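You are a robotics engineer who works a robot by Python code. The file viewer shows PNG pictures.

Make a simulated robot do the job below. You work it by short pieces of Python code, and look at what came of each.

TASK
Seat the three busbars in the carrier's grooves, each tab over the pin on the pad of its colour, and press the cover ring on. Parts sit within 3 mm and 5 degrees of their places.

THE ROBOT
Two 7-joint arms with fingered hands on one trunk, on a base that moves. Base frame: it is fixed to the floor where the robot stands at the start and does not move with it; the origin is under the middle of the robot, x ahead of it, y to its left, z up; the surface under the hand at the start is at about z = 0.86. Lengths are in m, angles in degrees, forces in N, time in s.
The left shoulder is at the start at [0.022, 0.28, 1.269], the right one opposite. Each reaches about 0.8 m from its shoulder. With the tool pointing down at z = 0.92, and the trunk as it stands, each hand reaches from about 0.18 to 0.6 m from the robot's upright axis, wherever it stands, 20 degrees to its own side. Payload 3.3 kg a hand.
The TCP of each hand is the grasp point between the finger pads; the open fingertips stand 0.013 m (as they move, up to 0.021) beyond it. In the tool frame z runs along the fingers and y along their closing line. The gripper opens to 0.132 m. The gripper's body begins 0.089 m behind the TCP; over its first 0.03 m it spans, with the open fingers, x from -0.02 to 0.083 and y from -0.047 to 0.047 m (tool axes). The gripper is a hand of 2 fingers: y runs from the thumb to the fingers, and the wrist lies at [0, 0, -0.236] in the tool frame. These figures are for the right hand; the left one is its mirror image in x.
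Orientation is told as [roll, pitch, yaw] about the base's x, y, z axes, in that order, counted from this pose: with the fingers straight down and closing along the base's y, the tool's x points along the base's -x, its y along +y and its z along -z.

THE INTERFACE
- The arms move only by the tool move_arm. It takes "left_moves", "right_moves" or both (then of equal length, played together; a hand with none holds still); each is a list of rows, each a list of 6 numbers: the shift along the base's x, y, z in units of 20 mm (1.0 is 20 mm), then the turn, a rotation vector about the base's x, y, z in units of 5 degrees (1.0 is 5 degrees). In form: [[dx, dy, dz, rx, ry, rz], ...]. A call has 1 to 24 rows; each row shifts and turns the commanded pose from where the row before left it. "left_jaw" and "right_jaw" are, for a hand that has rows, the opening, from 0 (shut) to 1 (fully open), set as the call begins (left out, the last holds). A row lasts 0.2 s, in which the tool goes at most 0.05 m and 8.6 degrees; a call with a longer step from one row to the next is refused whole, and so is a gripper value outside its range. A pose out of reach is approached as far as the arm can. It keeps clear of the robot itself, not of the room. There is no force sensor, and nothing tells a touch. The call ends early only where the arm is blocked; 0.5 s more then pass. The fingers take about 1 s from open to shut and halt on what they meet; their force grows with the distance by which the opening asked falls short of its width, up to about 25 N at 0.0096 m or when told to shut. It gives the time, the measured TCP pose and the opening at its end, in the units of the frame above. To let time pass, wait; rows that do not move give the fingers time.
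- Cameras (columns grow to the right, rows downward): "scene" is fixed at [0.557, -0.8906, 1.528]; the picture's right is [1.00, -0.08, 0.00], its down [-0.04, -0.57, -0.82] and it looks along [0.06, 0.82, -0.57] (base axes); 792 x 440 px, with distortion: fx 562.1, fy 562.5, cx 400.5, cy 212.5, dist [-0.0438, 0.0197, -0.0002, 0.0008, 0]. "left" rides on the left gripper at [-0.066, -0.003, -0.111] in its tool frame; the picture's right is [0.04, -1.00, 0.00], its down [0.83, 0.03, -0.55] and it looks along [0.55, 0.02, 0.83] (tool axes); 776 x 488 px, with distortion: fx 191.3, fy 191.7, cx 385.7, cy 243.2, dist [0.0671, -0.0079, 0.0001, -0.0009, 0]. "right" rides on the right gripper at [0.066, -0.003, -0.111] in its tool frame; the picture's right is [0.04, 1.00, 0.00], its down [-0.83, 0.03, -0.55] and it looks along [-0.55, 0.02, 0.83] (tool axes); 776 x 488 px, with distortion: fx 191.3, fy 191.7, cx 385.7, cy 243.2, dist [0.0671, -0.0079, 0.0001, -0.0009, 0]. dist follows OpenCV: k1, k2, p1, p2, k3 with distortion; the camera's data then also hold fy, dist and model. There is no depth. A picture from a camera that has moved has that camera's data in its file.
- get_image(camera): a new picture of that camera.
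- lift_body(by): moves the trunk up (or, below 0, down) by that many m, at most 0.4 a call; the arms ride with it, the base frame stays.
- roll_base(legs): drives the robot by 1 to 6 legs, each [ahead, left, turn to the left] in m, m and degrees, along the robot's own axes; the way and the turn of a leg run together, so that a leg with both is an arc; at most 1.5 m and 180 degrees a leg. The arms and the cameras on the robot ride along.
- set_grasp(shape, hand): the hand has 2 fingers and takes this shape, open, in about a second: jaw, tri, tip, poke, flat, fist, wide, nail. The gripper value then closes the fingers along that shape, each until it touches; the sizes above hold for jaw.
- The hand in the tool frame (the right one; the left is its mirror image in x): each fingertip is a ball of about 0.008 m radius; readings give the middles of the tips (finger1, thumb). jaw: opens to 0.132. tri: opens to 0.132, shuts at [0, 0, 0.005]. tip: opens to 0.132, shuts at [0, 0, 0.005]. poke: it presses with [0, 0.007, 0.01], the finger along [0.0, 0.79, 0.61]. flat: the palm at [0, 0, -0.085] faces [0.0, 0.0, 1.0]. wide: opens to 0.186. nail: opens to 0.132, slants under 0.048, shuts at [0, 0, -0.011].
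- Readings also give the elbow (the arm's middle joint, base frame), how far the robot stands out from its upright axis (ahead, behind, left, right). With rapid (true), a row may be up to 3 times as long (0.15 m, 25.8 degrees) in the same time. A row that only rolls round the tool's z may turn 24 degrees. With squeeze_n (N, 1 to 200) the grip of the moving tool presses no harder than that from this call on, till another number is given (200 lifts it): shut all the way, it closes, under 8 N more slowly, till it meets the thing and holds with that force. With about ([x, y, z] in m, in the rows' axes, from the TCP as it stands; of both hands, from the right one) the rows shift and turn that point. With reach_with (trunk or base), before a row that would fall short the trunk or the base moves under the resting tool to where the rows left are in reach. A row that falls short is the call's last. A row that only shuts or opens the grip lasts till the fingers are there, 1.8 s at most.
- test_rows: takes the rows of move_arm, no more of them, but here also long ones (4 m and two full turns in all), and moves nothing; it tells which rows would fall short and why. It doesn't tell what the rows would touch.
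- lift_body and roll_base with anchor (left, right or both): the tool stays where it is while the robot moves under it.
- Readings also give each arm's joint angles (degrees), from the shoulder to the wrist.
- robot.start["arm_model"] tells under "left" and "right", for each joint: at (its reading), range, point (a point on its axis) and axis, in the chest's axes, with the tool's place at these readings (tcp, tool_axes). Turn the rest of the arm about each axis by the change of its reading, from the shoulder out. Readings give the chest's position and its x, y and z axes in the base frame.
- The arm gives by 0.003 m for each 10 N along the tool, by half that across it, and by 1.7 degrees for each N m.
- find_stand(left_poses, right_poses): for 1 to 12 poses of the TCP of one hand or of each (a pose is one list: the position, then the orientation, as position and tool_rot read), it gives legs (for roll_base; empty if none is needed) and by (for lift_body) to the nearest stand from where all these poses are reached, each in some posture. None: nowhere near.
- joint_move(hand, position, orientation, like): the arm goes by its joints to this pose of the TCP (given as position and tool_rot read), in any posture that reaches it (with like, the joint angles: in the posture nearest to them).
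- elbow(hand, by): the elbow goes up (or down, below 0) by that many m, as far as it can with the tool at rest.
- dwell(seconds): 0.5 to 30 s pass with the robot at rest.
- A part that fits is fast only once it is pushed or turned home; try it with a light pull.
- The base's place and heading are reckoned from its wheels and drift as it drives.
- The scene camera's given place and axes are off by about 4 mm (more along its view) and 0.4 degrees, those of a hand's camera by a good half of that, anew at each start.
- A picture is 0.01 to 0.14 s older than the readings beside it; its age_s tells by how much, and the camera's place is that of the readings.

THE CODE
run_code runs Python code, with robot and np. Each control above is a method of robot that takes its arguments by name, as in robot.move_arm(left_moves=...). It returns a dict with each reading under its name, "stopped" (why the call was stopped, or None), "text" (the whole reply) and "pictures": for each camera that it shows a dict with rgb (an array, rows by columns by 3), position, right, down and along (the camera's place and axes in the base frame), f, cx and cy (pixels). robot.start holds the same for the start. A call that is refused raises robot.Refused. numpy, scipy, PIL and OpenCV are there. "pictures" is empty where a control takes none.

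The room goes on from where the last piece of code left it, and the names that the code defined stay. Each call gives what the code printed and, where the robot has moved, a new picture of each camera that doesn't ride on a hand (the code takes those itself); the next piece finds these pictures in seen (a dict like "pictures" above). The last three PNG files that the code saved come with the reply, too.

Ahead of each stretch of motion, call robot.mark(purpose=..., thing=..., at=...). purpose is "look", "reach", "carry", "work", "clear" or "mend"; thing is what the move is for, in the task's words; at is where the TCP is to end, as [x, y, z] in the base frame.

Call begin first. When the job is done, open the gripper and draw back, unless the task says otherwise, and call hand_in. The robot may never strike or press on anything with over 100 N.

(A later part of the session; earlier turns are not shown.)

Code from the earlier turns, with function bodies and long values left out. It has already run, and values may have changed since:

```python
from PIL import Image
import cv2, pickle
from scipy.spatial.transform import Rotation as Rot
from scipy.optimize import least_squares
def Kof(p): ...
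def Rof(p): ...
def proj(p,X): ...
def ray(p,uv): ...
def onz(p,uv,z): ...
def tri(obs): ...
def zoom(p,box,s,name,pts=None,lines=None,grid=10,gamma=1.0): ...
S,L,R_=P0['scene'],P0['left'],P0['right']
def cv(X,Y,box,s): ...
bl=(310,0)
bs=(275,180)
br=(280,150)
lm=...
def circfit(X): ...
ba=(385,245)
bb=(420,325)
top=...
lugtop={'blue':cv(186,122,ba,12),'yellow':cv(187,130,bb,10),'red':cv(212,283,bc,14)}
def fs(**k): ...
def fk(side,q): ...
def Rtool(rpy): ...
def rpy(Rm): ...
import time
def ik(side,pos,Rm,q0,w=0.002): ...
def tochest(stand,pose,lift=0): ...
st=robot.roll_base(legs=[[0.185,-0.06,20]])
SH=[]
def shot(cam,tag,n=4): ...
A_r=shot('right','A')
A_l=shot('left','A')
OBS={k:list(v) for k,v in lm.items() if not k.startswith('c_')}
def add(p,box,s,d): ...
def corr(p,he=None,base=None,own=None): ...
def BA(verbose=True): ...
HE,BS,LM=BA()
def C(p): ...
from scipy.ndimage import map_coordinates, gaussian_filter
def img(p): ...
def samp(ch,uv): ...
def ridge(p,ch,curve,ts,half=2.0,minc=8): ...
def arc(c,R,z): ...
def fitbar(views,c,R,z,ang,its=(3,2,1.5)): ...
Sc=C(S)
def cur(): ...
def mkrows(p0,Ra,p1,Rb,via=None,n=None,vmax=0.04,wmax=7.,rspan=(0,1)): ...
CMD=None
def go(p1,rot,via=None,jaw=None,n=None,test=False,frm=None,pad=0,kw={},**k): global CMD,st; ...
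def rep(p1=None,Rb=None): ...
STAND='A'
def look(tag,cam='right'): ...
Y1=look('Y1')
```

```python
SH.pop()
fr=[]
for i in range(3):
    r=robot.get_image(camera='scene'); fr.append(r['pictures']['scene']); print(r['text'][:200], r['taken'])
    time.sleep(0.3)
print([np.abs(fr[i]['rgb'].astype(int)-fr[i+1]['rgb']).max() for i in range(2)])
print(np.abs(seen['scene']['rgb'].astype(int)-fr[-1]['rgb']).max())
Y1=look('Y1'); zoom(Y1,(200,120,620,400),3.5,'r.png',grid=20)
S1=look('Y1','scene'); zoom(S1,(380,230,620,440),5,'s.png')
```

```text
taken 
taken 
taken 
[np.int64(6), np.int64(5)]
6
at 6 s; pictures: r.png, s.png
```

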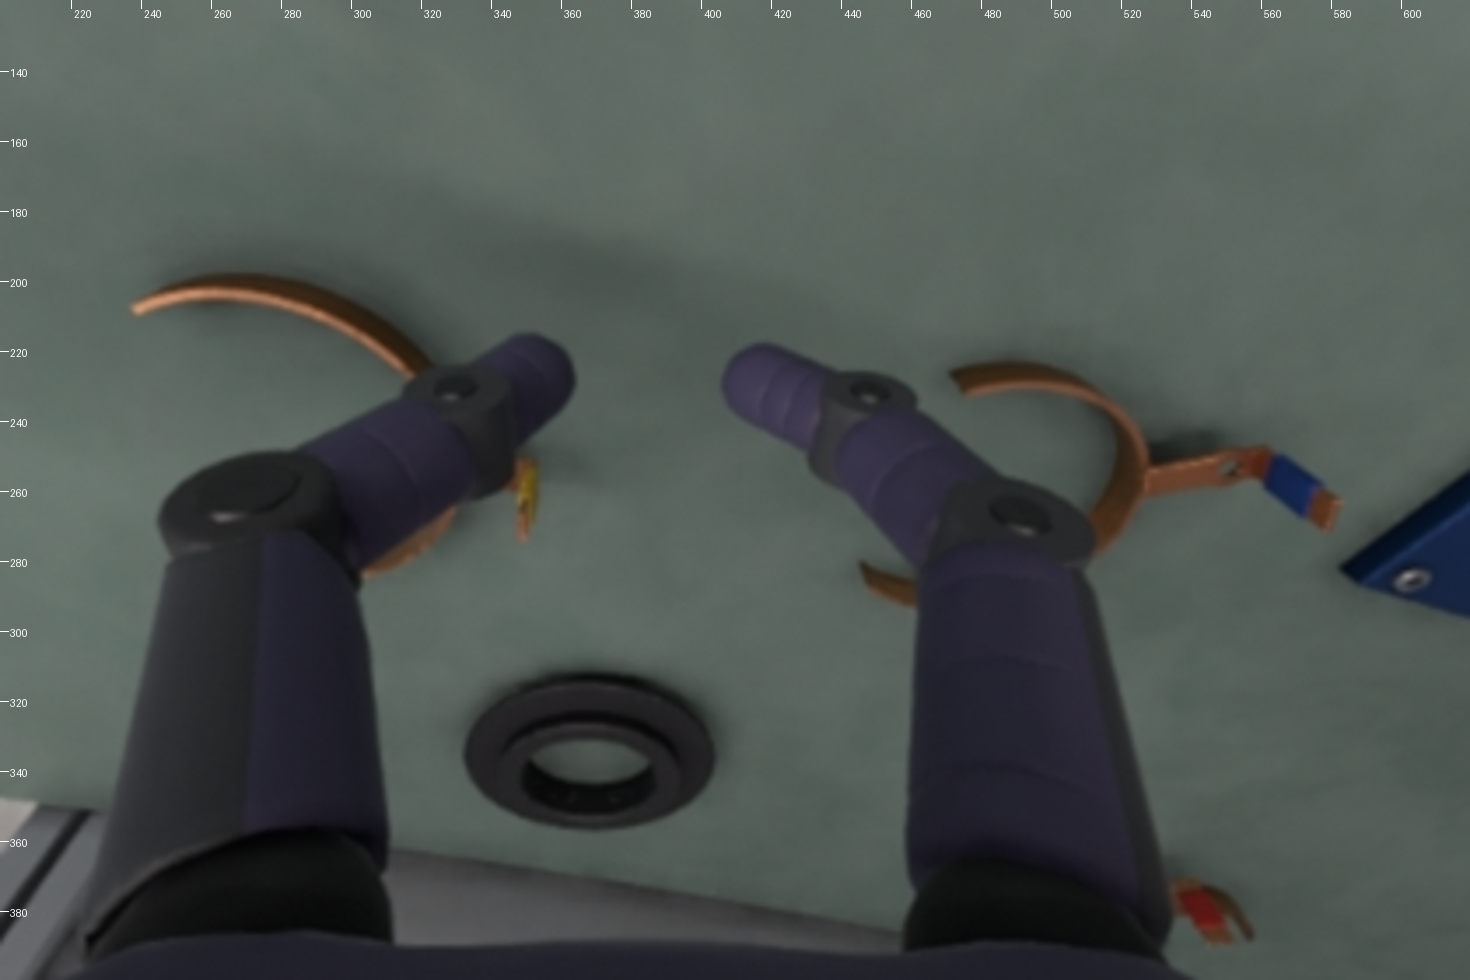

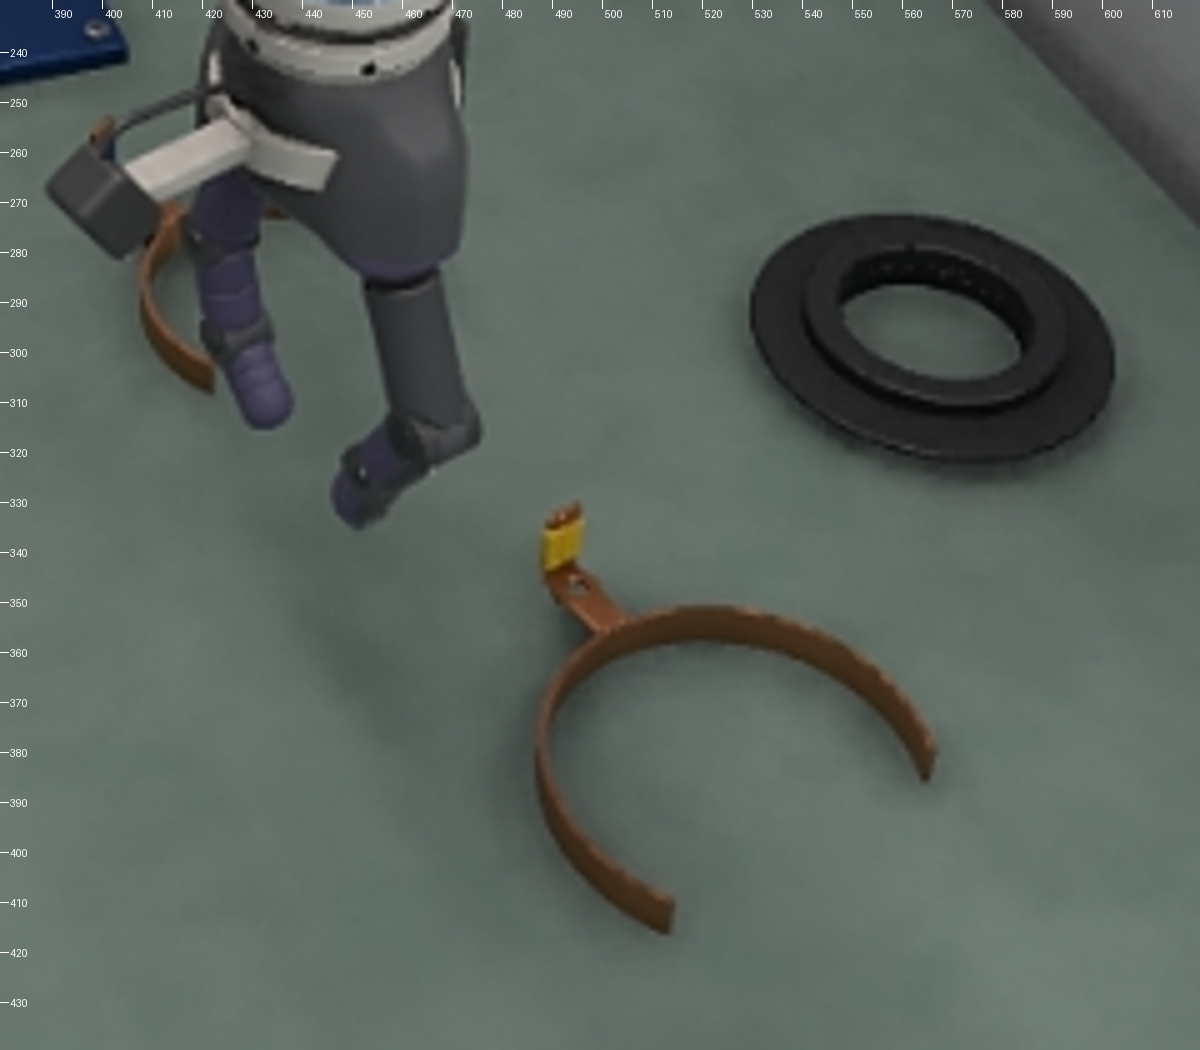

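```python
a=zoom(Y1,(435,210,625,305),7,'a.png')
zoom(Y1,(660,230,776,330),8,'b.png')
zoom(Y1,(310,200,440,290),10,'c.png')
```

```text
at 6 s; pictures: a.png, b.png, c.png
```

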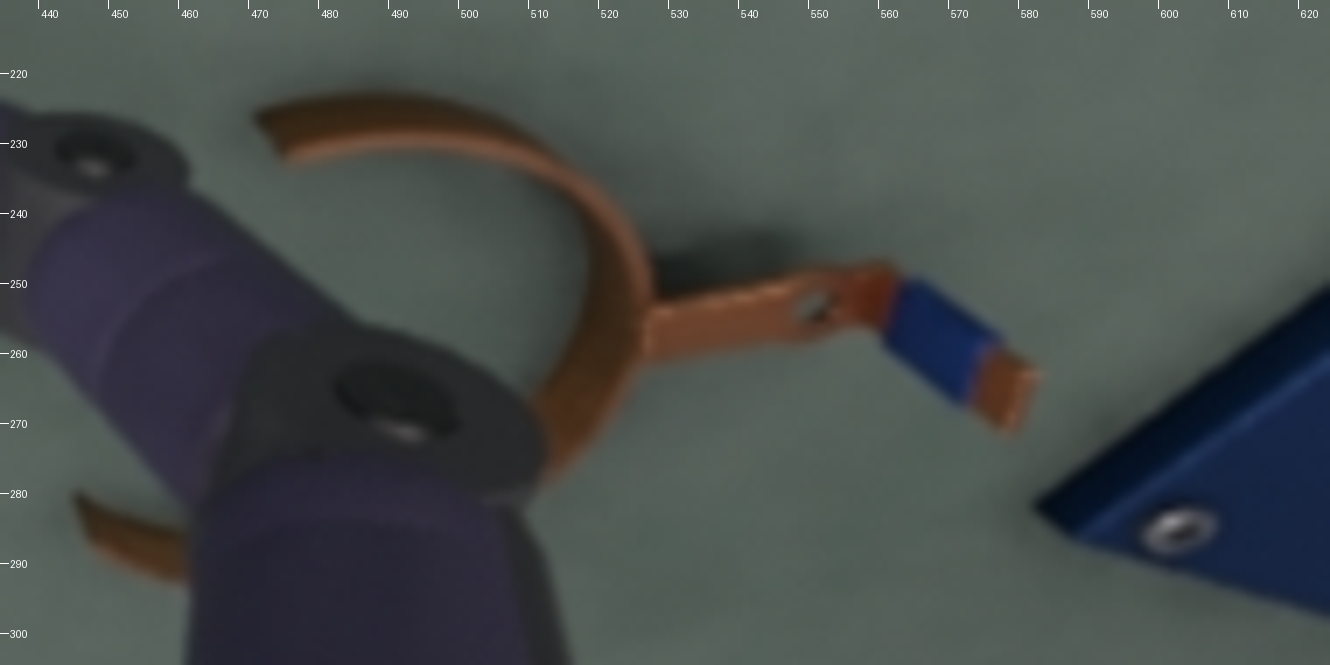

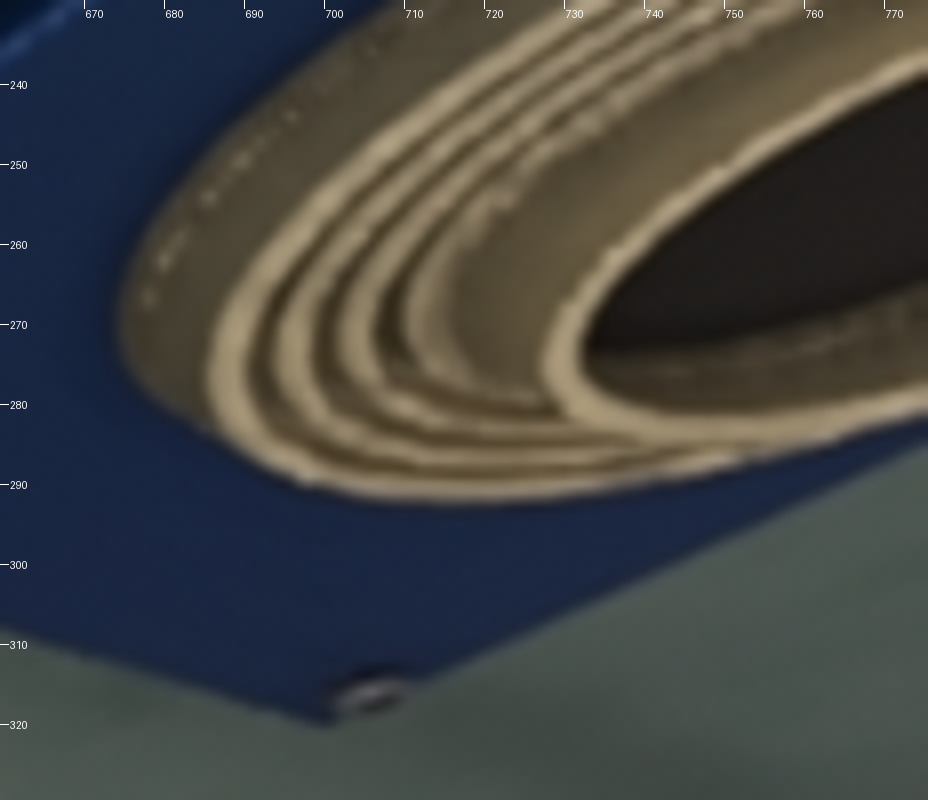

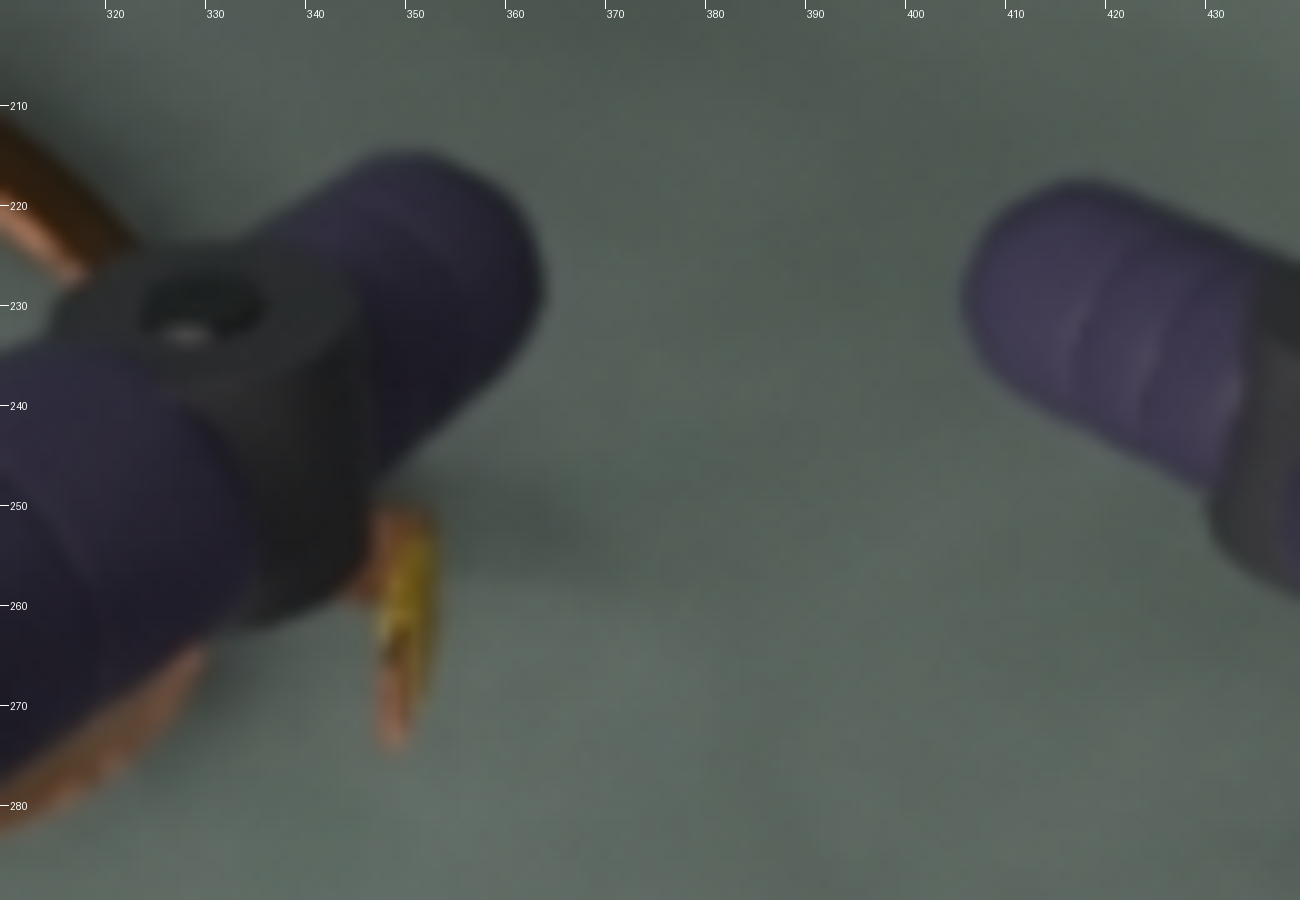

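```python
add(Y1,(435,210),7,{'b_e1':(285,155),'b_e2':(90,540),'b_hole':(817,306),'bolt_fr':(1182,533),'b_lug':(1021,402)})
add(Y1,(660,230),8,{'bolt_fl':(373,697)})
OBS['b_lug']+=[(S,lugtop['blue']),(A_l,np.array([614.5,164.5]))]
HE,BS,LM=BA()
def copper(p,uv):
    I=img(p); return samp(I[...,0]-I[...,2],uv)>25
def fitbar(views,c,R,z,a0,a1,tab,its=(3,2,1.5),fix=None):
    x=np.r_[c,R,z]
    for half in its:
        D=[]
        for p in views:
            ts=np.arange(a0+4,a1-3,2.); ts=np.radians(ts[np.abs((ts-tab+180)%360-180)>13])
            t,u,n=ridge(p,img(p)[...,0],arc(x[:2],x[2],x[3]),ts,half); ok=copper(p,u)
            D.append((p,t[ok],u[ok],n[ok]))
        def f(x):
            r=[((proj(p,arc(x[:2],x[2],x[3])(t))-u)*n).sum(1) for p,t,u,n in D]
            if fix: r+=[[(x[i]-v)/2e-5] for i,v in fix.items()]
            return np.concatenate(r)
        s=least_squares(f,x,loss='soft_l1',f_scale=.3,x_scale=.001); x=s.x
    return x,np.sqrt(np.mean(s.fun**2)).round(2),[len(d[1]) for d in D]
print('blue',fitbar([C(S),C(A_r),C(A_l),C(Y1)],[.6833,-.1609],.0502,.8729,-8,232,137))
S1c=C(S1); S1c=corr(S1,HE['scene'],None,S['own'])
e1=onz(S1c,cv(673,903,(380,230),5),.872)[0]; e2=onz(S1c,cv(933,748,(380,230),5),.872)[0]; print(e1,e2,e1-LM['y_e1'],e2-LM['y_e2'])
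c0=np.array([.7047,-.3787])+(e1-LM['y_e1'])[:2]
xy,rms,n=fitbar([S1c,C(Y1)],c0,.0565,.872,-1,239,119);print('yellow',xy,rms,n)
lt,e=tri([(S1c,cv(563,510,(380,230),5)),(C(Y1),cv(395,705,(310,200),10))]);print(lt,e,np.linalg.norm(lt[:2]-xy[:2]),np.degrees(np.arctan2(*(lt[:2]-xy[:2])[::-1])))
def tool2w(p,X): return p['tcp']+np.atleast_2d(X)@Rtool(p['rot']).T
print('tips px',proj(C(Y1),tool2w(Y1,Y1['tips'])),proj(Y1,tool2w(Y1,Y1['tips'])))
def sphere_outline(p,X,r):
    d=X-p['position']; D=np.linalg.norm(d); d/=D; a=np.cross(d,[0,0,1.]);a/=np.linalg.norm(a);b=np.cross(d,a);t=np.linspace(0,2*np.pi,40)
    return proj(p,X-d*r*r/D+r*np.sqrt(1-r*r/D/D)*(np.cos(t)[:,None]*a+np.sin(t)[:,None]*b))
ts=np.radians(np.arange(-1,240,2.))
zoom(Y1,(230,190,440,295),7,'c.png',lines=[sphere_outline(C(Y1),X,.008) for X in tool2w(Y1,Y1['tips'])]+[proj(C(Y1),arc(xy[:2],xy[2],xy[3])(ts))])
```

```text
scene [-0.4 -0.6  3. ] [0.34 0.41 0.27]
left [ 1.2  0.7 -0. ] [-0.19 -0.01  0.06]
right [-0.   0.   0.4] [-0.35  0.08  0.13]
0 [-0.4  0.3] -0.26
left 0 rms 0.13 max 0.27 [-0.  -0.   0.1] [ 0.   -0.01 -0.  ]
scene 0 rms 0.18 max 0.43 [-0. -0.  0.] [0.01 0.01 0.01]
right 0 rms 0.19 max 0.47 [-0.   0.1 -0.2] [-0.06 -0.02 -0.01]
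right A rms 0.15 max 0.54 [ 0.1 -0.2  0.1] [0.04 0.05 0.05]
left A rms 0.16 max 0.41 [ 0.1  0.1 -0.1] [-0.02  0.01  0.01]
right Y1 rms 0.12 max 0.24 [-0.1  0.1  0.1] [-0.01 -0.02 -0.03]
bolt_nl [0.4058 0.1178 0.8722]
bolt_nr [ 0.4414 -0.0491  0.8722]
bolt_fr [ 0.6277 -0.0091  0.8722]
pin_r [0.4456 0.0707 0.8906]
pin_y [0.4453 0.0391 0.8905]
pin_b [0.4585 0.0099 0.8906]
post_b [ 0.4701 -0.0035  0.8815]
pad_ry [0.4324 0.0552 0.8877]
pad_yb [0.4404 0.0187 0.8877]
pad_bo [ 0.4596 -0.007   0.8876]
bolt_fl [0.5921 0.1574 0.8722]
pad_ro [0.4389 0.0875 0.8876]
post_r [0.4504 0.0874 0.8811]
y_e1 [ 0.6737 -0.4261  0.8717]
y_e2 [ 0.7591 -0.3791  0.8718]
b_e1 [ 0.6512 -0.2011  0.8726]
b_e2 [ 0.7325 -0.1688  0.8723]
b_hole [ 0.6284 -0.1111  0.8755]
b_lug [ 0.6217 -0.1056  0.9011]
blue (array([ 0.68200158, -0.16132768,  0.0499723 ,  0.8734333 ]), np.float64(0.17), [40, 99, 103, 45])
[ 0.75237466 -0.42269606  0.872     ] [ 0.84064241 -0.37759443  0.872     ] [0.07865067 0.00345243 0.00031481] [0.08155162 0.00153867 0.00020706]
yellow [ 0.78344173 -0.37586848  0.05555886  0.87486046] 0.52 [55, 58]
[ 0.7454219  -0.3035252   0.90285219] [array([ 0.3, -0.5]), array([-0.1, -0.9])] 0.08172550389475683 117.7240594400427
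tips px [[417.73227569 228.38931365]
 [353.45987216 226.40736786]] [[417.68934363 229.91976914]
 [353.73163121 227.84499446]]
at 6 s; pictures: c.png
```

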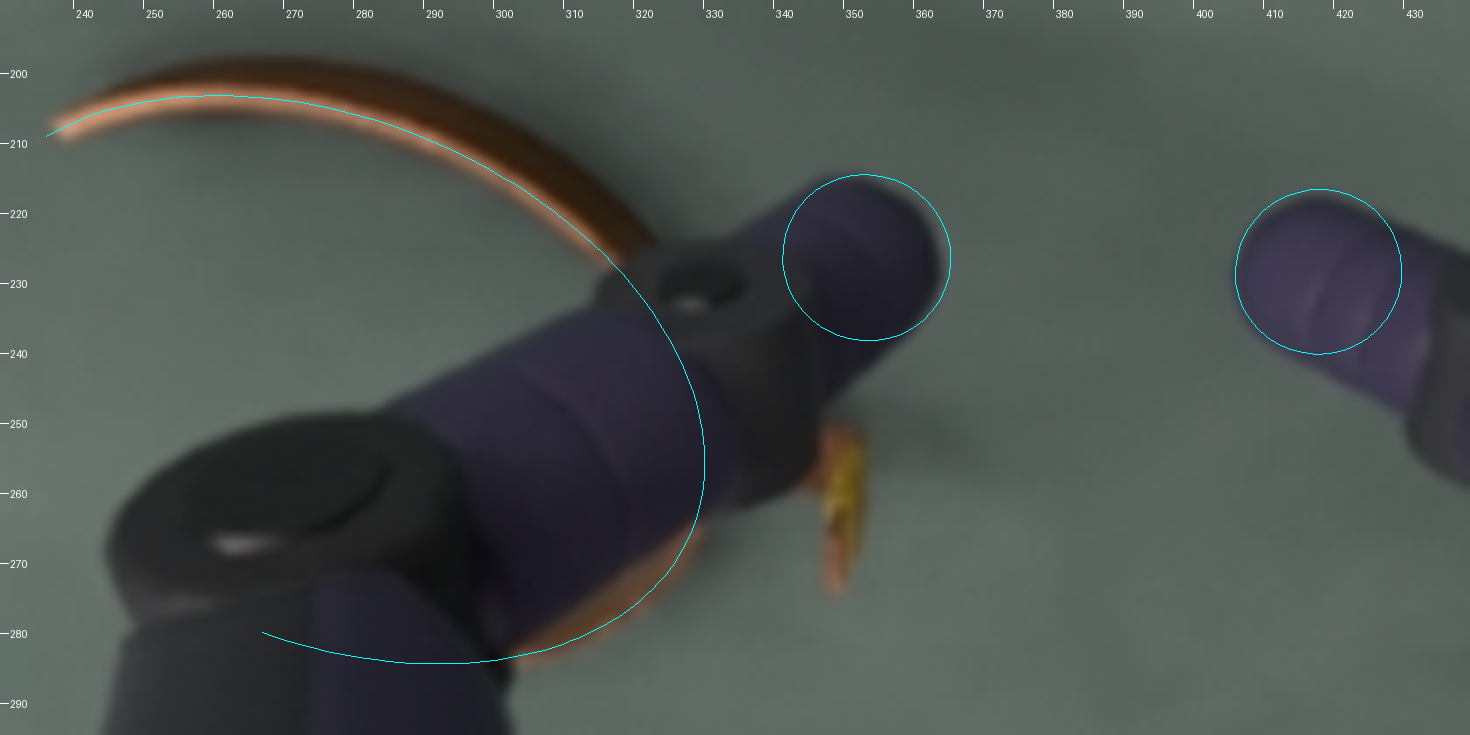

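```python
xy,rms,n=fitbar([C(Y1)],xy[:2],.056,.8733,-1,239,119,fix={2:.056,3:.8733});print('yellow',xy,rms,n)
lt=onz(C(Y1),cv(395,705,(310,200),10),0.901)[0];print(lt,np.linalg.norm(lt[:2]-xy[:2]),np.degrees(np.arctan2(*(lt[:2]-xy[:2])[::-1])))
e=onz(C(Y1),cv(55,131,(230,190),7),0.8733)[0];print('end ang',np.degrees(np.arctan2(*(e[:2]-xy[:2])[::-1])))
tg=np.r_[lt[:2],0.894]
robot.mark(purpose='reach',thing='yellow busbar',at=tg.tolist())
go(tg,[0,0,28.5],via=[tg+[-0.02,0,0.042],tg+[0,0,0.018]],vmax=0.02)
Y2=look('Y2'); zoom(Y2,(150,100,500,340),4.4,'r.png',grid=20)
```

```text
yellow [ 0.78509486 -0.37607867  0.05600047  0.87330015] 0.25 [58]
[ 0.74816966 -0.30243573  0.901     ] 0.08238175359206323 116.62957965249869
end ang -122.76979747665393
t 8.8 stopped None pos [0.7464, -0.302, 0.8975] rot [0.1, -0.3, 28.5] w 0.028 tips [[-0.0001, 0.0216, 0.005], [-0.0004, -0.0223, 0.005]] q [100.6, 46.6, -126.7, 74.8, -62.5, 13.8, 20.8] base [0.1907, -0.027, 19.8] chest [0.1956, -0.0272, 1.2653]
   err mm [-1.8  0.4  3.5] deg [ 0.23 -0.22  0.  ]
at 9 s; pictures: scene, r.png
```

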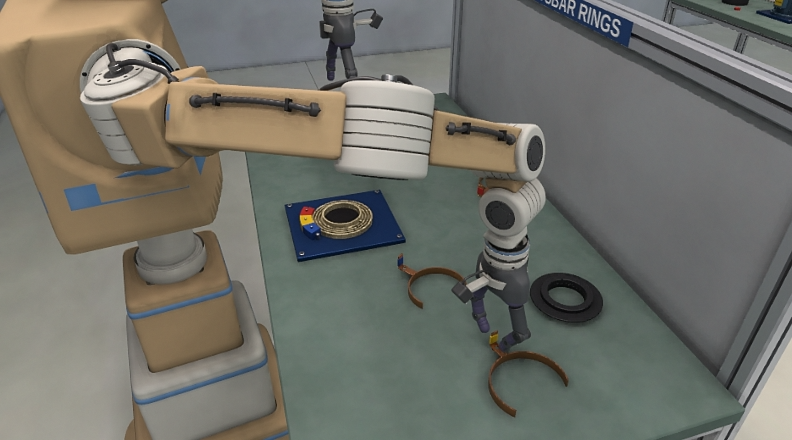

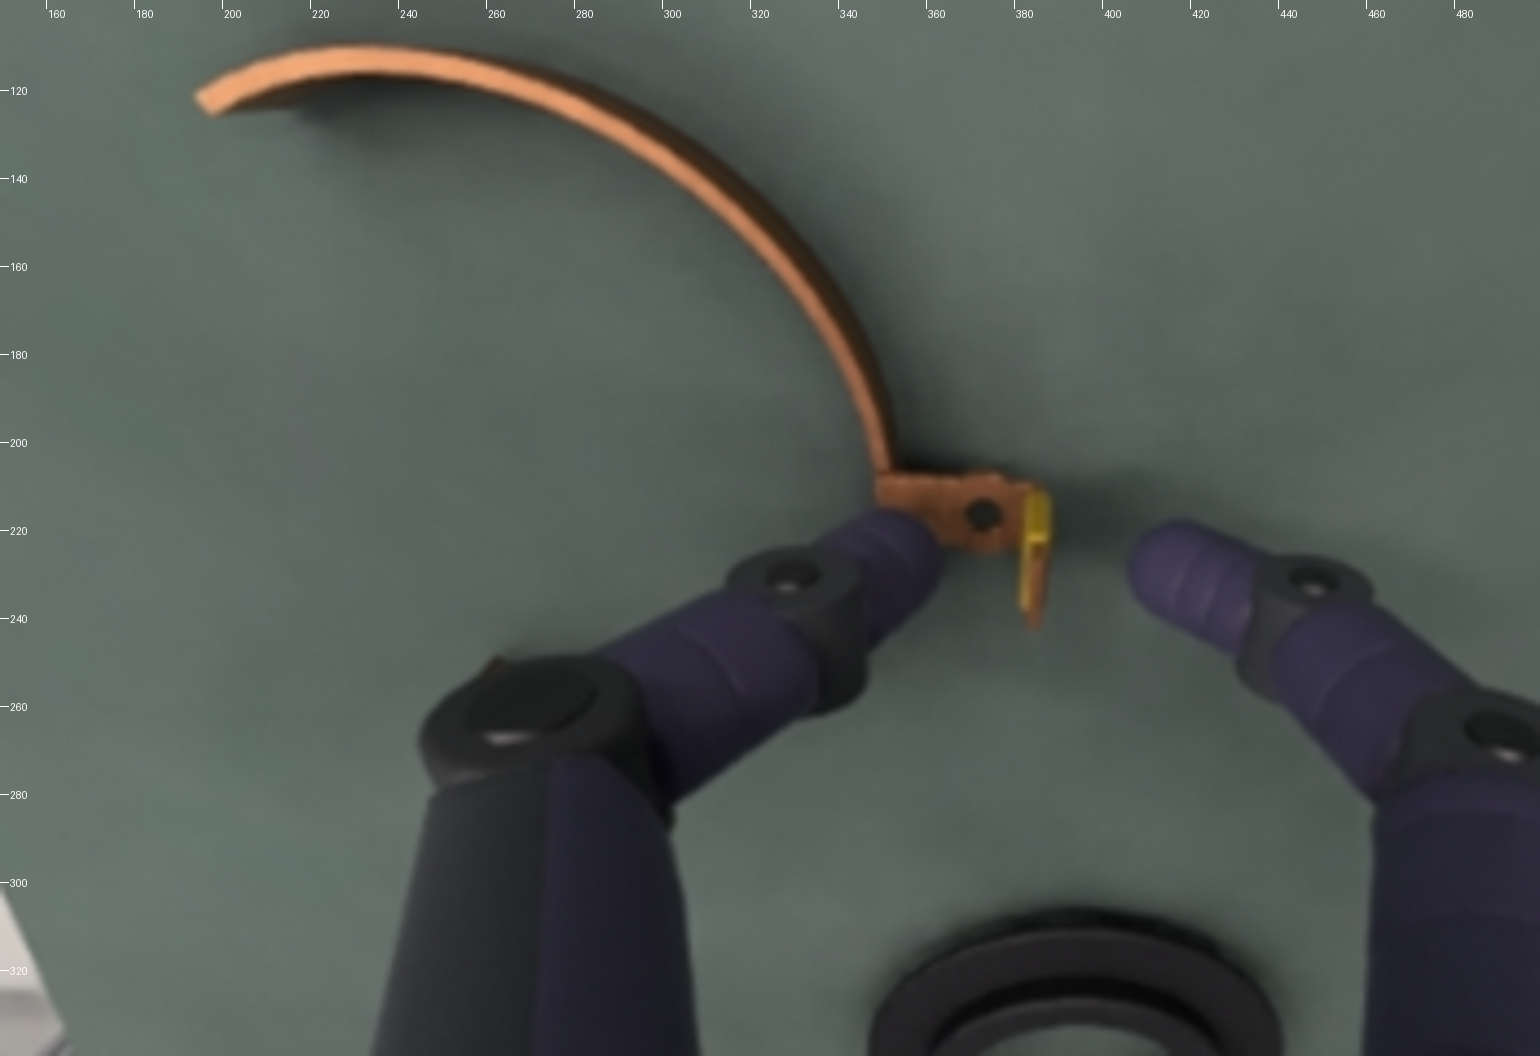

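```python
# nominal camera-in-tool from the shots
def camtool(p):
    Rt=Rtool(p['rot']); return Rt.T@(p['position']-p['tcp']), Rof(p)@Rt
for p in (A_r,Y1,Y2): print(camtool(p)[0].round(4),camtool(p)[1].round(4).tolist())
add(Y2,(150,100),4.4,{'y2_e1':(204,104)}); add(Y1,(230,190),7,{'y2_e1':(55,131)})
Y2c=C(Y2)
print(tri([(Y2c,OBS['y2_e1'][0][1]),(C(Y1),OBS['y2_e1'][1][1])]))
def rect(p,c,z,ang=0,size=(0.2,0.2),s=6000,off=(0,0)):
    # top view; image x along direction ang
    W,H=int(size[0]*s),int(size[1]*s); u=(np.arange(W)-W/2+.5)/s+off[0]; v=-(np.arange(H)-H/2+.5)/s+off[1]
    U,V=np.meshgrid(u,v); a=np.radians(ang)
    X=np.c_[(c[0]+U*np.cos(a)-V*np.sin(a)).ravel(),(c[1]+U*np.sin(a)+V*np.cos(a)).ravel(),np.full(U.size,z)]
    uv=proj(p,X).reshape(H,W,2).astype(np.float32)
    return np.clip(cv2.remap(img(p),uv[...,0],uv[...,1],cv2.INTER_CUBIC),0,255).astype(np.uint8)
zoom(Y2,(335,190,405,250),18,'a.png',grid=5)
zoom(Y2,(185,100,275,150),14,'b.png',grid=5)
print(np.round(img(Y2)[104:125,235,0]))
```

```text
[ 0.0649 -0.0023 -0.1127] [[0.0415, 0.9991, 0.001], [-0.8318, 0.0351, -0.554], [-0.5536, 0.0222, 0.8325]]
[ 0.0642 -0.003  -0.11  ] [[0.0427, 0.9991, 0.0017], [-0.8327, 0.0365, -0.5526], [-0.5521, 0.0222, 0.8335]]
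[ 0.0661 -0.0029 -0.1106] [[0.0426, 0.9991, -0.0006], [-0.8319, 0.0352, -0.5538], [-0.5533, 0.0241, 0.8326]]
(array([ 0.75041057, -0.42069318,  0.87787176]), [array([-1.6, -0. ]), array([ 0.8, -0.2])])
[ 80.  78.  76.  77.  78.  89. 136. 197. 226. 234. 231. 201. 121.  51.
  35.  35.  36.  40.  44.  49.  53.]
at 9 s; pictures: a.png, b.png
```

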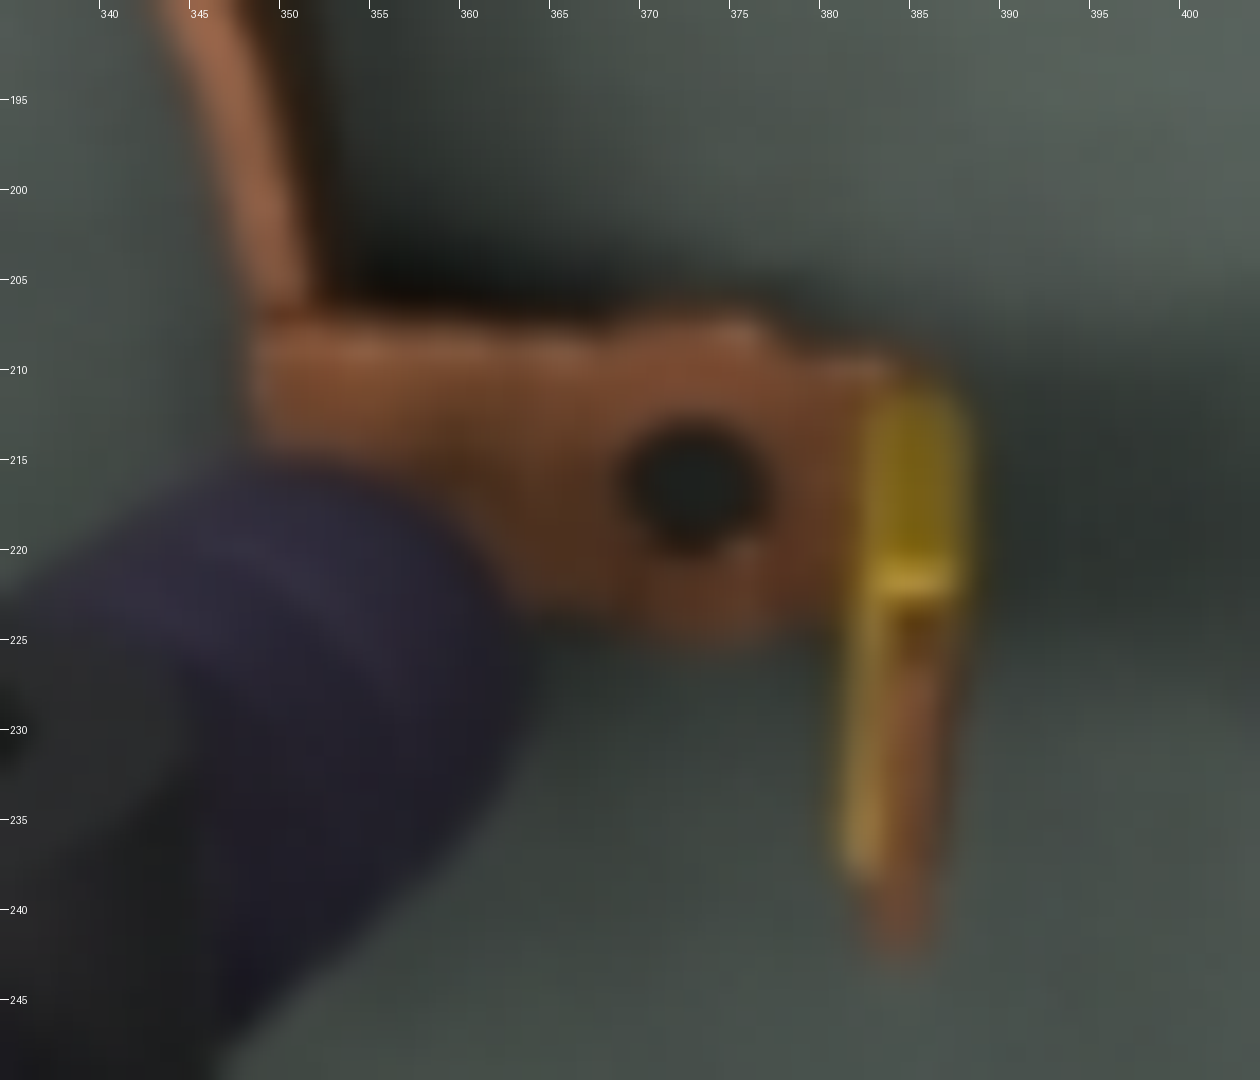

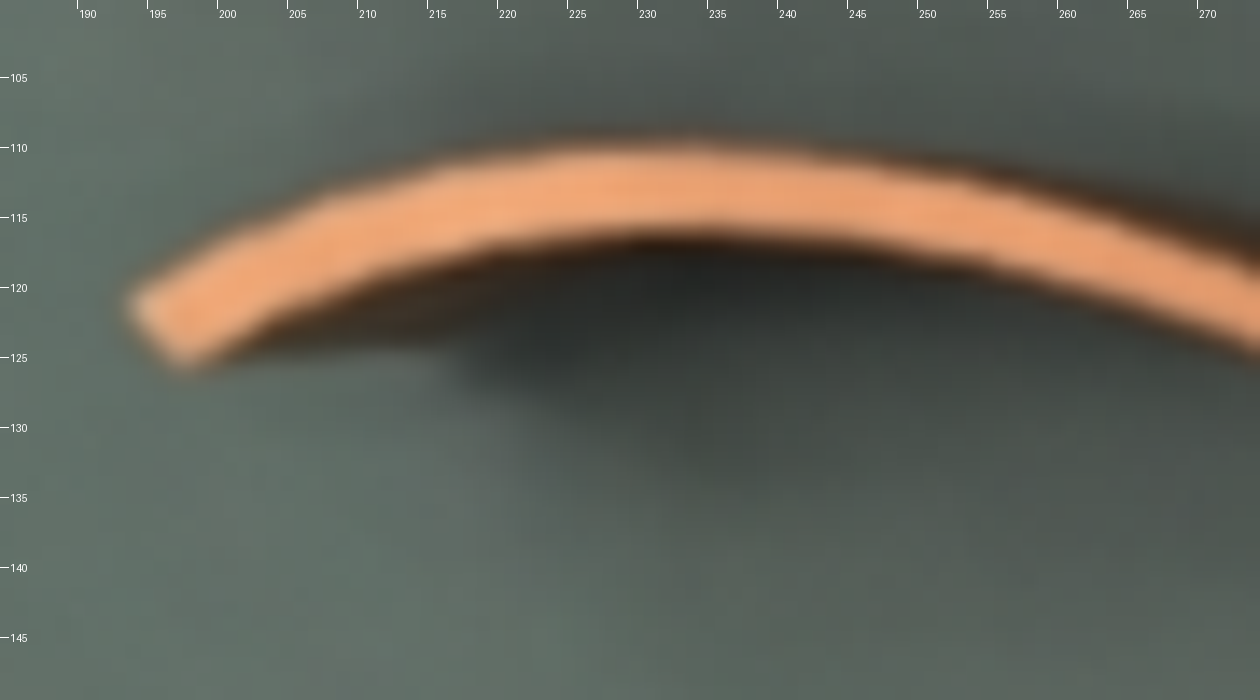

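```python
Y2o=Y2
Y2=look('Y2')
print(Y2o['position'],Y2['position'],Y2o['along'],Y2['along'])
def flow(a,b,box):
    x0,y0,x1,y1=box; A=img(a)[y0:y1,x0:x1,0].copy();B=img(b)[y0:y1,x0:x1,0].copy()
    M=np.eye(2,3,dtype=np.float32); cc,M=cv2.findTransformECC(A,B,M,cv2.MOTION_TRANSLATION,(3,100,1e-6),None,1); return M[:,2].round(2)
print(flow(Y2o,Y2,(185,100,260,140)),flow(Y2o,Y2,(365,200,395,245)),flow(Y2o,Y2,(345,300,440,380)))
for i in range(4):
    r=robot.get_image(camera='right')['pictures']['right']; print(r['position'],r['along'],r['age_s'])
print(st['text'])
```

```text
[ 0.6893 -0.3365  1.0077] [ 0.6893 -0.3365  1.0077] [ 0.4779  0.2885 -0.8297] [ 0.4779  0.2885 -0.8297]
[ 0.01 -0.  ] [ 0.   -0.01] [-0. -0.]
[ 0.6893 -0.3365  1.0077] [ 0.4779  0.2885 -0.8297] 0.045
[ 0.6893 -0.3365  1.0077] [ 0.4779  0.2885 -0.8297] 0.045
[ 0.6893 -0.3365  1.0077] [ 0.4779  0.2885 -0.8297] 0.045
[ 0.6893 -0.3365  1.0077] [ 0.4779  0.2885 -0.8297] 0.045
clock: 8.8
left_position: [0.5275, 0.2031, 1.0958]
left_tool_rot: [0.2, 0.1, 19.8]
left_gripper_width: 0.132
left_shape: jaw
left_fingertips: [[0.0001, 0.0734, 0.0048], [0.0006, -0.0747, 0.0048]]
left_joint angles: [119.2, 5.5, -101.9, 84.6, -84.1, 29.0, -102.4]
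left_elbow: [0.3577, 0.335, 1.3991]
right_position: [0.7464, -0.302, 0.8975]
right_tool_rot: [0.1, -0.3, 28.5]
right_gripper_width: 0.028
right_shape: jaw
right_fingertips: [[-0.0001, 0.0216, 0.005], [-0.0004, -0.0223, 0.005]]
right_joint angles: [100.6, 46.6, -126.7, 74.8, -62.5, 13.8, 20.8]
right_elbow: [0.5715, -0.3923, 1.2854]
right joints allow a turn about the tool's z of: [160.0, -200.0]
trunk travel left (down, up): [-0.55, 0.211]
robot x, y, heading: [0.1907, -0.027, 19.8]
stands out: [0.488, 0.306, 0.341, 0.55]
chest position: [0.1956, -0.0272, 1.2653]
chest axes: [[0.9408, 0.3386, -0.0152], [-0.3387, 0.9409, 0.0016], [0.0148, 0.0037, 0.9999]]
at 9 s; pictures: none, as the robot has not moved
```

```python
SH.remove(Y2o) if False else None
OBS.pop('y2_e1')
from scipy.special import ndtr
def band(p,ch,c_in,c_out,ts,half=2.0,sig=0.85,wfree=True,marg=2.0,minc=10):
    """bright band between two model curves. returns t, centre uv, normal, width px, model width px, contrast"""
    ui=proj(p,c_in(ts));uo=proj(p,c_out(ts)); um=(ui+uo)/2
    tg=(proj(p,c_in(ts+1e-3))+proj(p,c_out(ts+1e-3)))/2-um; tg/=np.linalg.norm(tg,axis=1)[:,None]
    nr=np.c_[-tg[:,1],tg[:,0]]; w=((uo-ui)*nr).sum(1); nr*=np.sign(w)[:,None]; w=np.abs(w)
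    out=[]
    for i in range(len(ts)):
        if not(3<um[i,0]<ch.shape[1]-4 and 3<um[i,1]<ch.shape[0]-4): continue
        s=np.arange(-half-w[i]/2-marg-1,half+w[i]/2+marg+1,0.25)
        v=sum(samp1(ch,um[i]+s[:,None]*nr[i]+a*tg[i]) for a in(-.7,0,.7))/3
        # coarse: best matched box
        ds=np.arange(-half,half+.01,0.1)
        K=ndtr((s[None]-ds[:,None]+w[i]/2)/sig)-ndtr((s[None]-ds[:,None]-w[i]/2)/sig)
        d0=ds[(K@(v-v.mean())).argmax()]
        m=np.abs(s-d0)<w[i]/2+marg; ss=s[m];vv=v[m]
        best=None
        dd=d0+np.arange(-1,1.001,0.04); ww=w[i]*(np.arange(.6,1.5,.04) if wfree else np.array([1.]))
        D,W=[g.ravel() for g in np.meshgrid(dd,ww)]
        A1=ndtr((ss[None]-D[:,None]+W[:,None]/2)/sig);A2=ndtr((ss[None]-D[:,None]-W[:,None]/2)/sig)
        B=np.stack([1-A1,A1-A2,A2],2); G=B.transpose(0,2,1)@B; h=B.transpose(0,2,1)@vv
        co=np.linalg.solve(G+1e-9*np.eye(3),h[...,None])[...,0]; res=(vv@vv-(co*h).sum(1))
        k=res.argmin(); con=co[k,1]-max(co[k,0],co[k,2])
        if con>minc and abs(D[k]-d0)<.97: out.append((ts[i],*(um[i]+D[k]*nr[i]),*nr[i],W[k],w[i],con,np.sqrt(max(res[k],0)/len(ss))))
    return np.array(out).reshape(-1,9)
from scipy.ndimage import spline_filter
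def prep(ch): return spline_filter(ch.astype(float),3)
def samp1(ch,uv): return map_coordinates(ch,[uv[...,1],uv[...,0]],order=3,mode='nearest',prefilter=False)
Y2c=C(Y2); ch=prep(img(Y2)[...,0])
x=np.array([.7835,-.376,.056,.876])
ts=np.radians(np.arange(130,235,2.))
for half in (6,2,1):
    B=band(Y2c,ch,arc(x[:2],x[2]-.001,x[3]),arc(x[:2],x[2]+.001,x[3]),ts,half)
    f=lambda y: ((proj(Y2c,arc(y[:2],.056,y[2])(B[:,0]))-B[:,1:3])*B[:,3:5]).sum(1)
    s=least_squares(f,x[[0,1,3]],x_scale=.001,loss='soft_l1',f_scale=.2); x[[0,1,3]]=s.x
    print(x.round(4),s.fun.std().round(3),len(B))
print(np.c_[np.degrees(B[:,0]),B[:,5]/B[:,6]*2,B[:,7],B[:,8],s.fun][::3].round(2))
hz=x[3]+.002
h=onz(Y2c,cv(693,484,(335,190),18),hz)[0]; print('hole',h,np.linalg.norm(h[:2]-x[:2]),np.degrees(np.arctan2(*(h[:2]-x[:2])[::-1])))
e=onz(Y2c,cv(152,335,(185,100),14),x[3])[0];print('end',np.linalg.norm(e[:2]-x[:2]),np.degrees(np.arctan2(*(e[:2]-x[:2])[::-1])))
for dz in (.010,.011,.012,.013):
    print(dz,proj(Y2c,[e-[0,0,dz]]))
Image.fromarray(rect(Y2c,h,hz,np.degrees(np.arctan2(*(h[:2]-x[:2])[::-1])),size=(.05,.03),s=20000)).save('a.png')
S2=look('Y2','scene'); S2c=corr(S2,HE['scene'],None,S['own'])
zoom(S2,(465,305,535,365),16,'b.png',grid=5,lines=[sphere_outline(S2c,X,.008) for X in tool2w(Y2,Y2['tips'])])
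```

```text
[ 0.7829 -0.376   0.056   0.8734] 0.108 53
[ 0.7829 -0.376   0.056   0.8735] 0.063 53
[ 0.7829 -0.376   0.056   0.8735] 0.064 53
[[ 1.3000e+02  2.6400e+00  6.5840e+01  7.2000e-01  0.0000e+00]
 [ 1.3600e+02  2.5600e+00  7.5950e+01  6.4000e-01  8.0000e-02]
 [ 1.4200e+02  2.5600e+00  7.7050e+01  4.6000e-01  4.0000e-02]
 [ 1.4800e+02  2.4800e+00  8.1810e+01  6.0000e-01  4.0000e-02]
 [ 1.5400e+02  2.4800e+00  9.6740e+01  5.3000e-01  8.0000e-02]
 [ 1.6000e+02  2.5600e+00  1.1245e+02  4.7000e-01  2.0000e-02]
 [ 1.6600e+02  2.4800e+00  1.1961e+02  4.9000e-01 -2.0000e-02]
 [ 1.7200e+02  2.4800e+00  1.1967e+02  7.0000e-01 -4.0000e-02]
 [ 1.7800e+02  2.4800e+00  1.3475e+02  9.3000e-01 -9.0000e-02]
 [ 1.8400e+02  2.4800e+00  1.3634e+02  8.1000e-01 -1.0000e-02]
 [ 1.9000e+02  2.4800e+00  1.5404e+02  7.3000e-01 -1.1000e-01]
 [ 1.9600e+02  2.4800e+00  1.5910e+02  7.9000e-01  3.0000e-02]
 [ 2.0200e+02  2.5600e+00  1.6438e+02  1.0100e+00  1.0000e-02]
 [ 2.0800e+02  2.4000e+00  1.4645e+02  1.2700e+00  1.1000e-01]
 [ 2.1400e+02  2.4800e+00  1.5373e+02  1.1700e+00  5.0000e-02]
 [ 2.2000e+02  2.4000e+00  1.4992e+02  1.1100e+00  5.0000e-02]
 [ 2.2600e+02  2.3200e+00  1.3917e+02  1.1900e+00 -4.0000e-02]
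 [ 2.3200e+02  2.4000e+00  1.4006e+02  1.2100e+00 -1.4000e-01]]
hole [ 0.7502097  -0.31065521  0.875507  ] 0.07300084102931423 116.55925003438995
end 0.056119024148600496 -122.96700173494085
0.01 [[208.84972826 122.66280956]]
0.011 [[210.09252965 122.59124565]]
0.012 [[211.3176256  122.52051273]]
0.013 [[212.52539145 122.45059298]]
at 9 s; pictures: a.png, b.png
```

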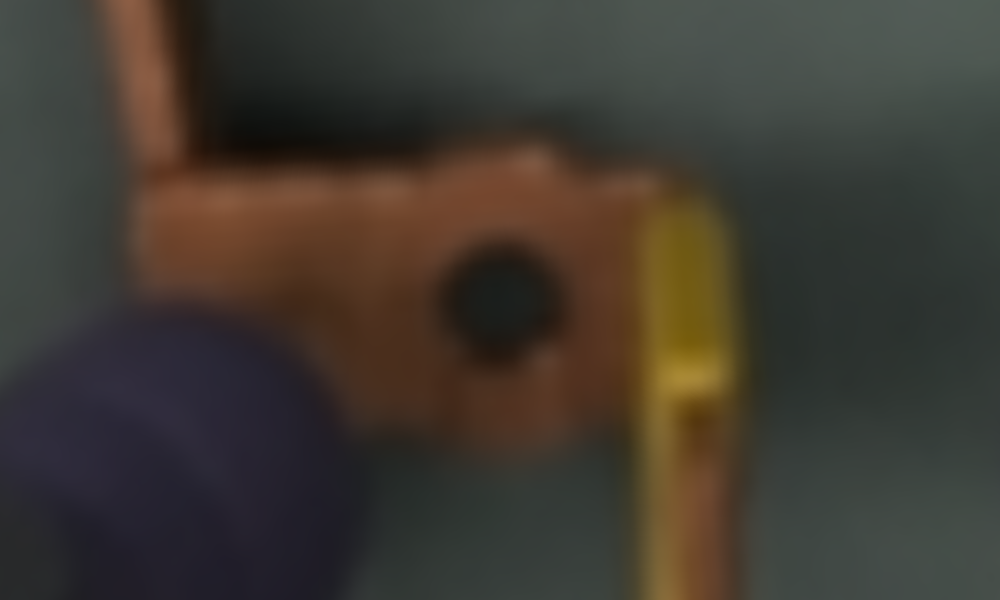

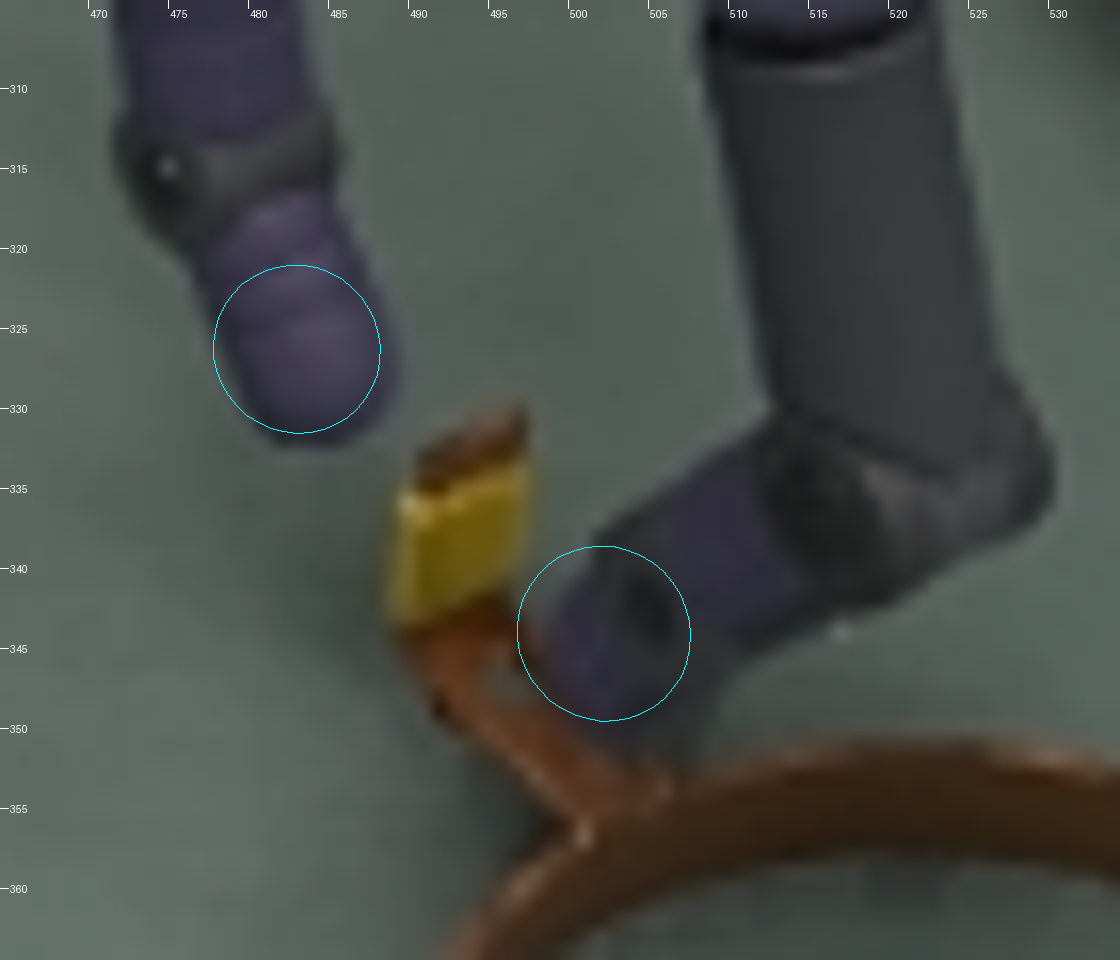

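```python
def nudge(d=(0,0,0),r=(0,0,0),n=1,jaw=None,pad=0,**kw):
    """small relative move: d in m, r rotation vector in degrees (base axes)"""
    global st,CMD
    rows=[list(np.r_[np.array(d)/0.02/n,np.array(r)/5/n])]*n+[[0.]*6]*pad
    a=dict(right_moves=[[float(v) for v in q] for q in rows],**kw)
    if jaw is not None: a['right_jaw']=jaw
    st=robot.move_arm(**a)
    if CMD is not None: CMD=(CMD[0]+np.array(d),Rot.from_rotvec(np.radians(r)).as_matrix()@CMD[1])
    rep(*(CMD if CMD is not None else ()))
    if st['stopped']: CMD=None
nudge((-0.0003,-0.0003,-0.003),(0,0,-1.8))
Y3=look('Y3')
nudge(jaw=0.0)
Y4=look('Y4')
zoom(Y3,(150,80,500,320),4,'a.png',grid=20);zoom(Y4,(150,80,500,320),4,'b.png',grid=20)
```

```text
t 9.4 stopped None pos [0.746, -0.3028, 0.8933] rot [0.4, -0.3, 26.6] w 0.028 tips [[-0.0001, 0.0216, 0.005], [-0.0004, -0.0223, 0.005]] q [99.8, 46.7, -126.3, 74.3, -62.4, 13.7, 22.3] base [0.1907, -0.027, 19.8] chest [0.1956, -0.0273, 1.2652]
   err mm [-1.9 -0.1  2.3] deg [ 0.49 -0.09 -0.1 ]
t 11.1 stopped None pos [0.7459, -0.3027, 0.893] rot [0.4, -0.2, 26.7] w 0.0006 tips [[0.0003, 0.0081, 0.0047], [-0.0003, -0.0077, 0.0041]] q [99.8, 46.6, -126.3, 74.3, -62.3, 13.7, 22.3] base [0.1907, -0.027, 19.8] chest [0.1957, -0.0273, 1.2652]
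   err mm [-2.  0.  2.] deg [0.45 0.   0.  ]
at 11 s; pictures: scene, a.png, b.png
```

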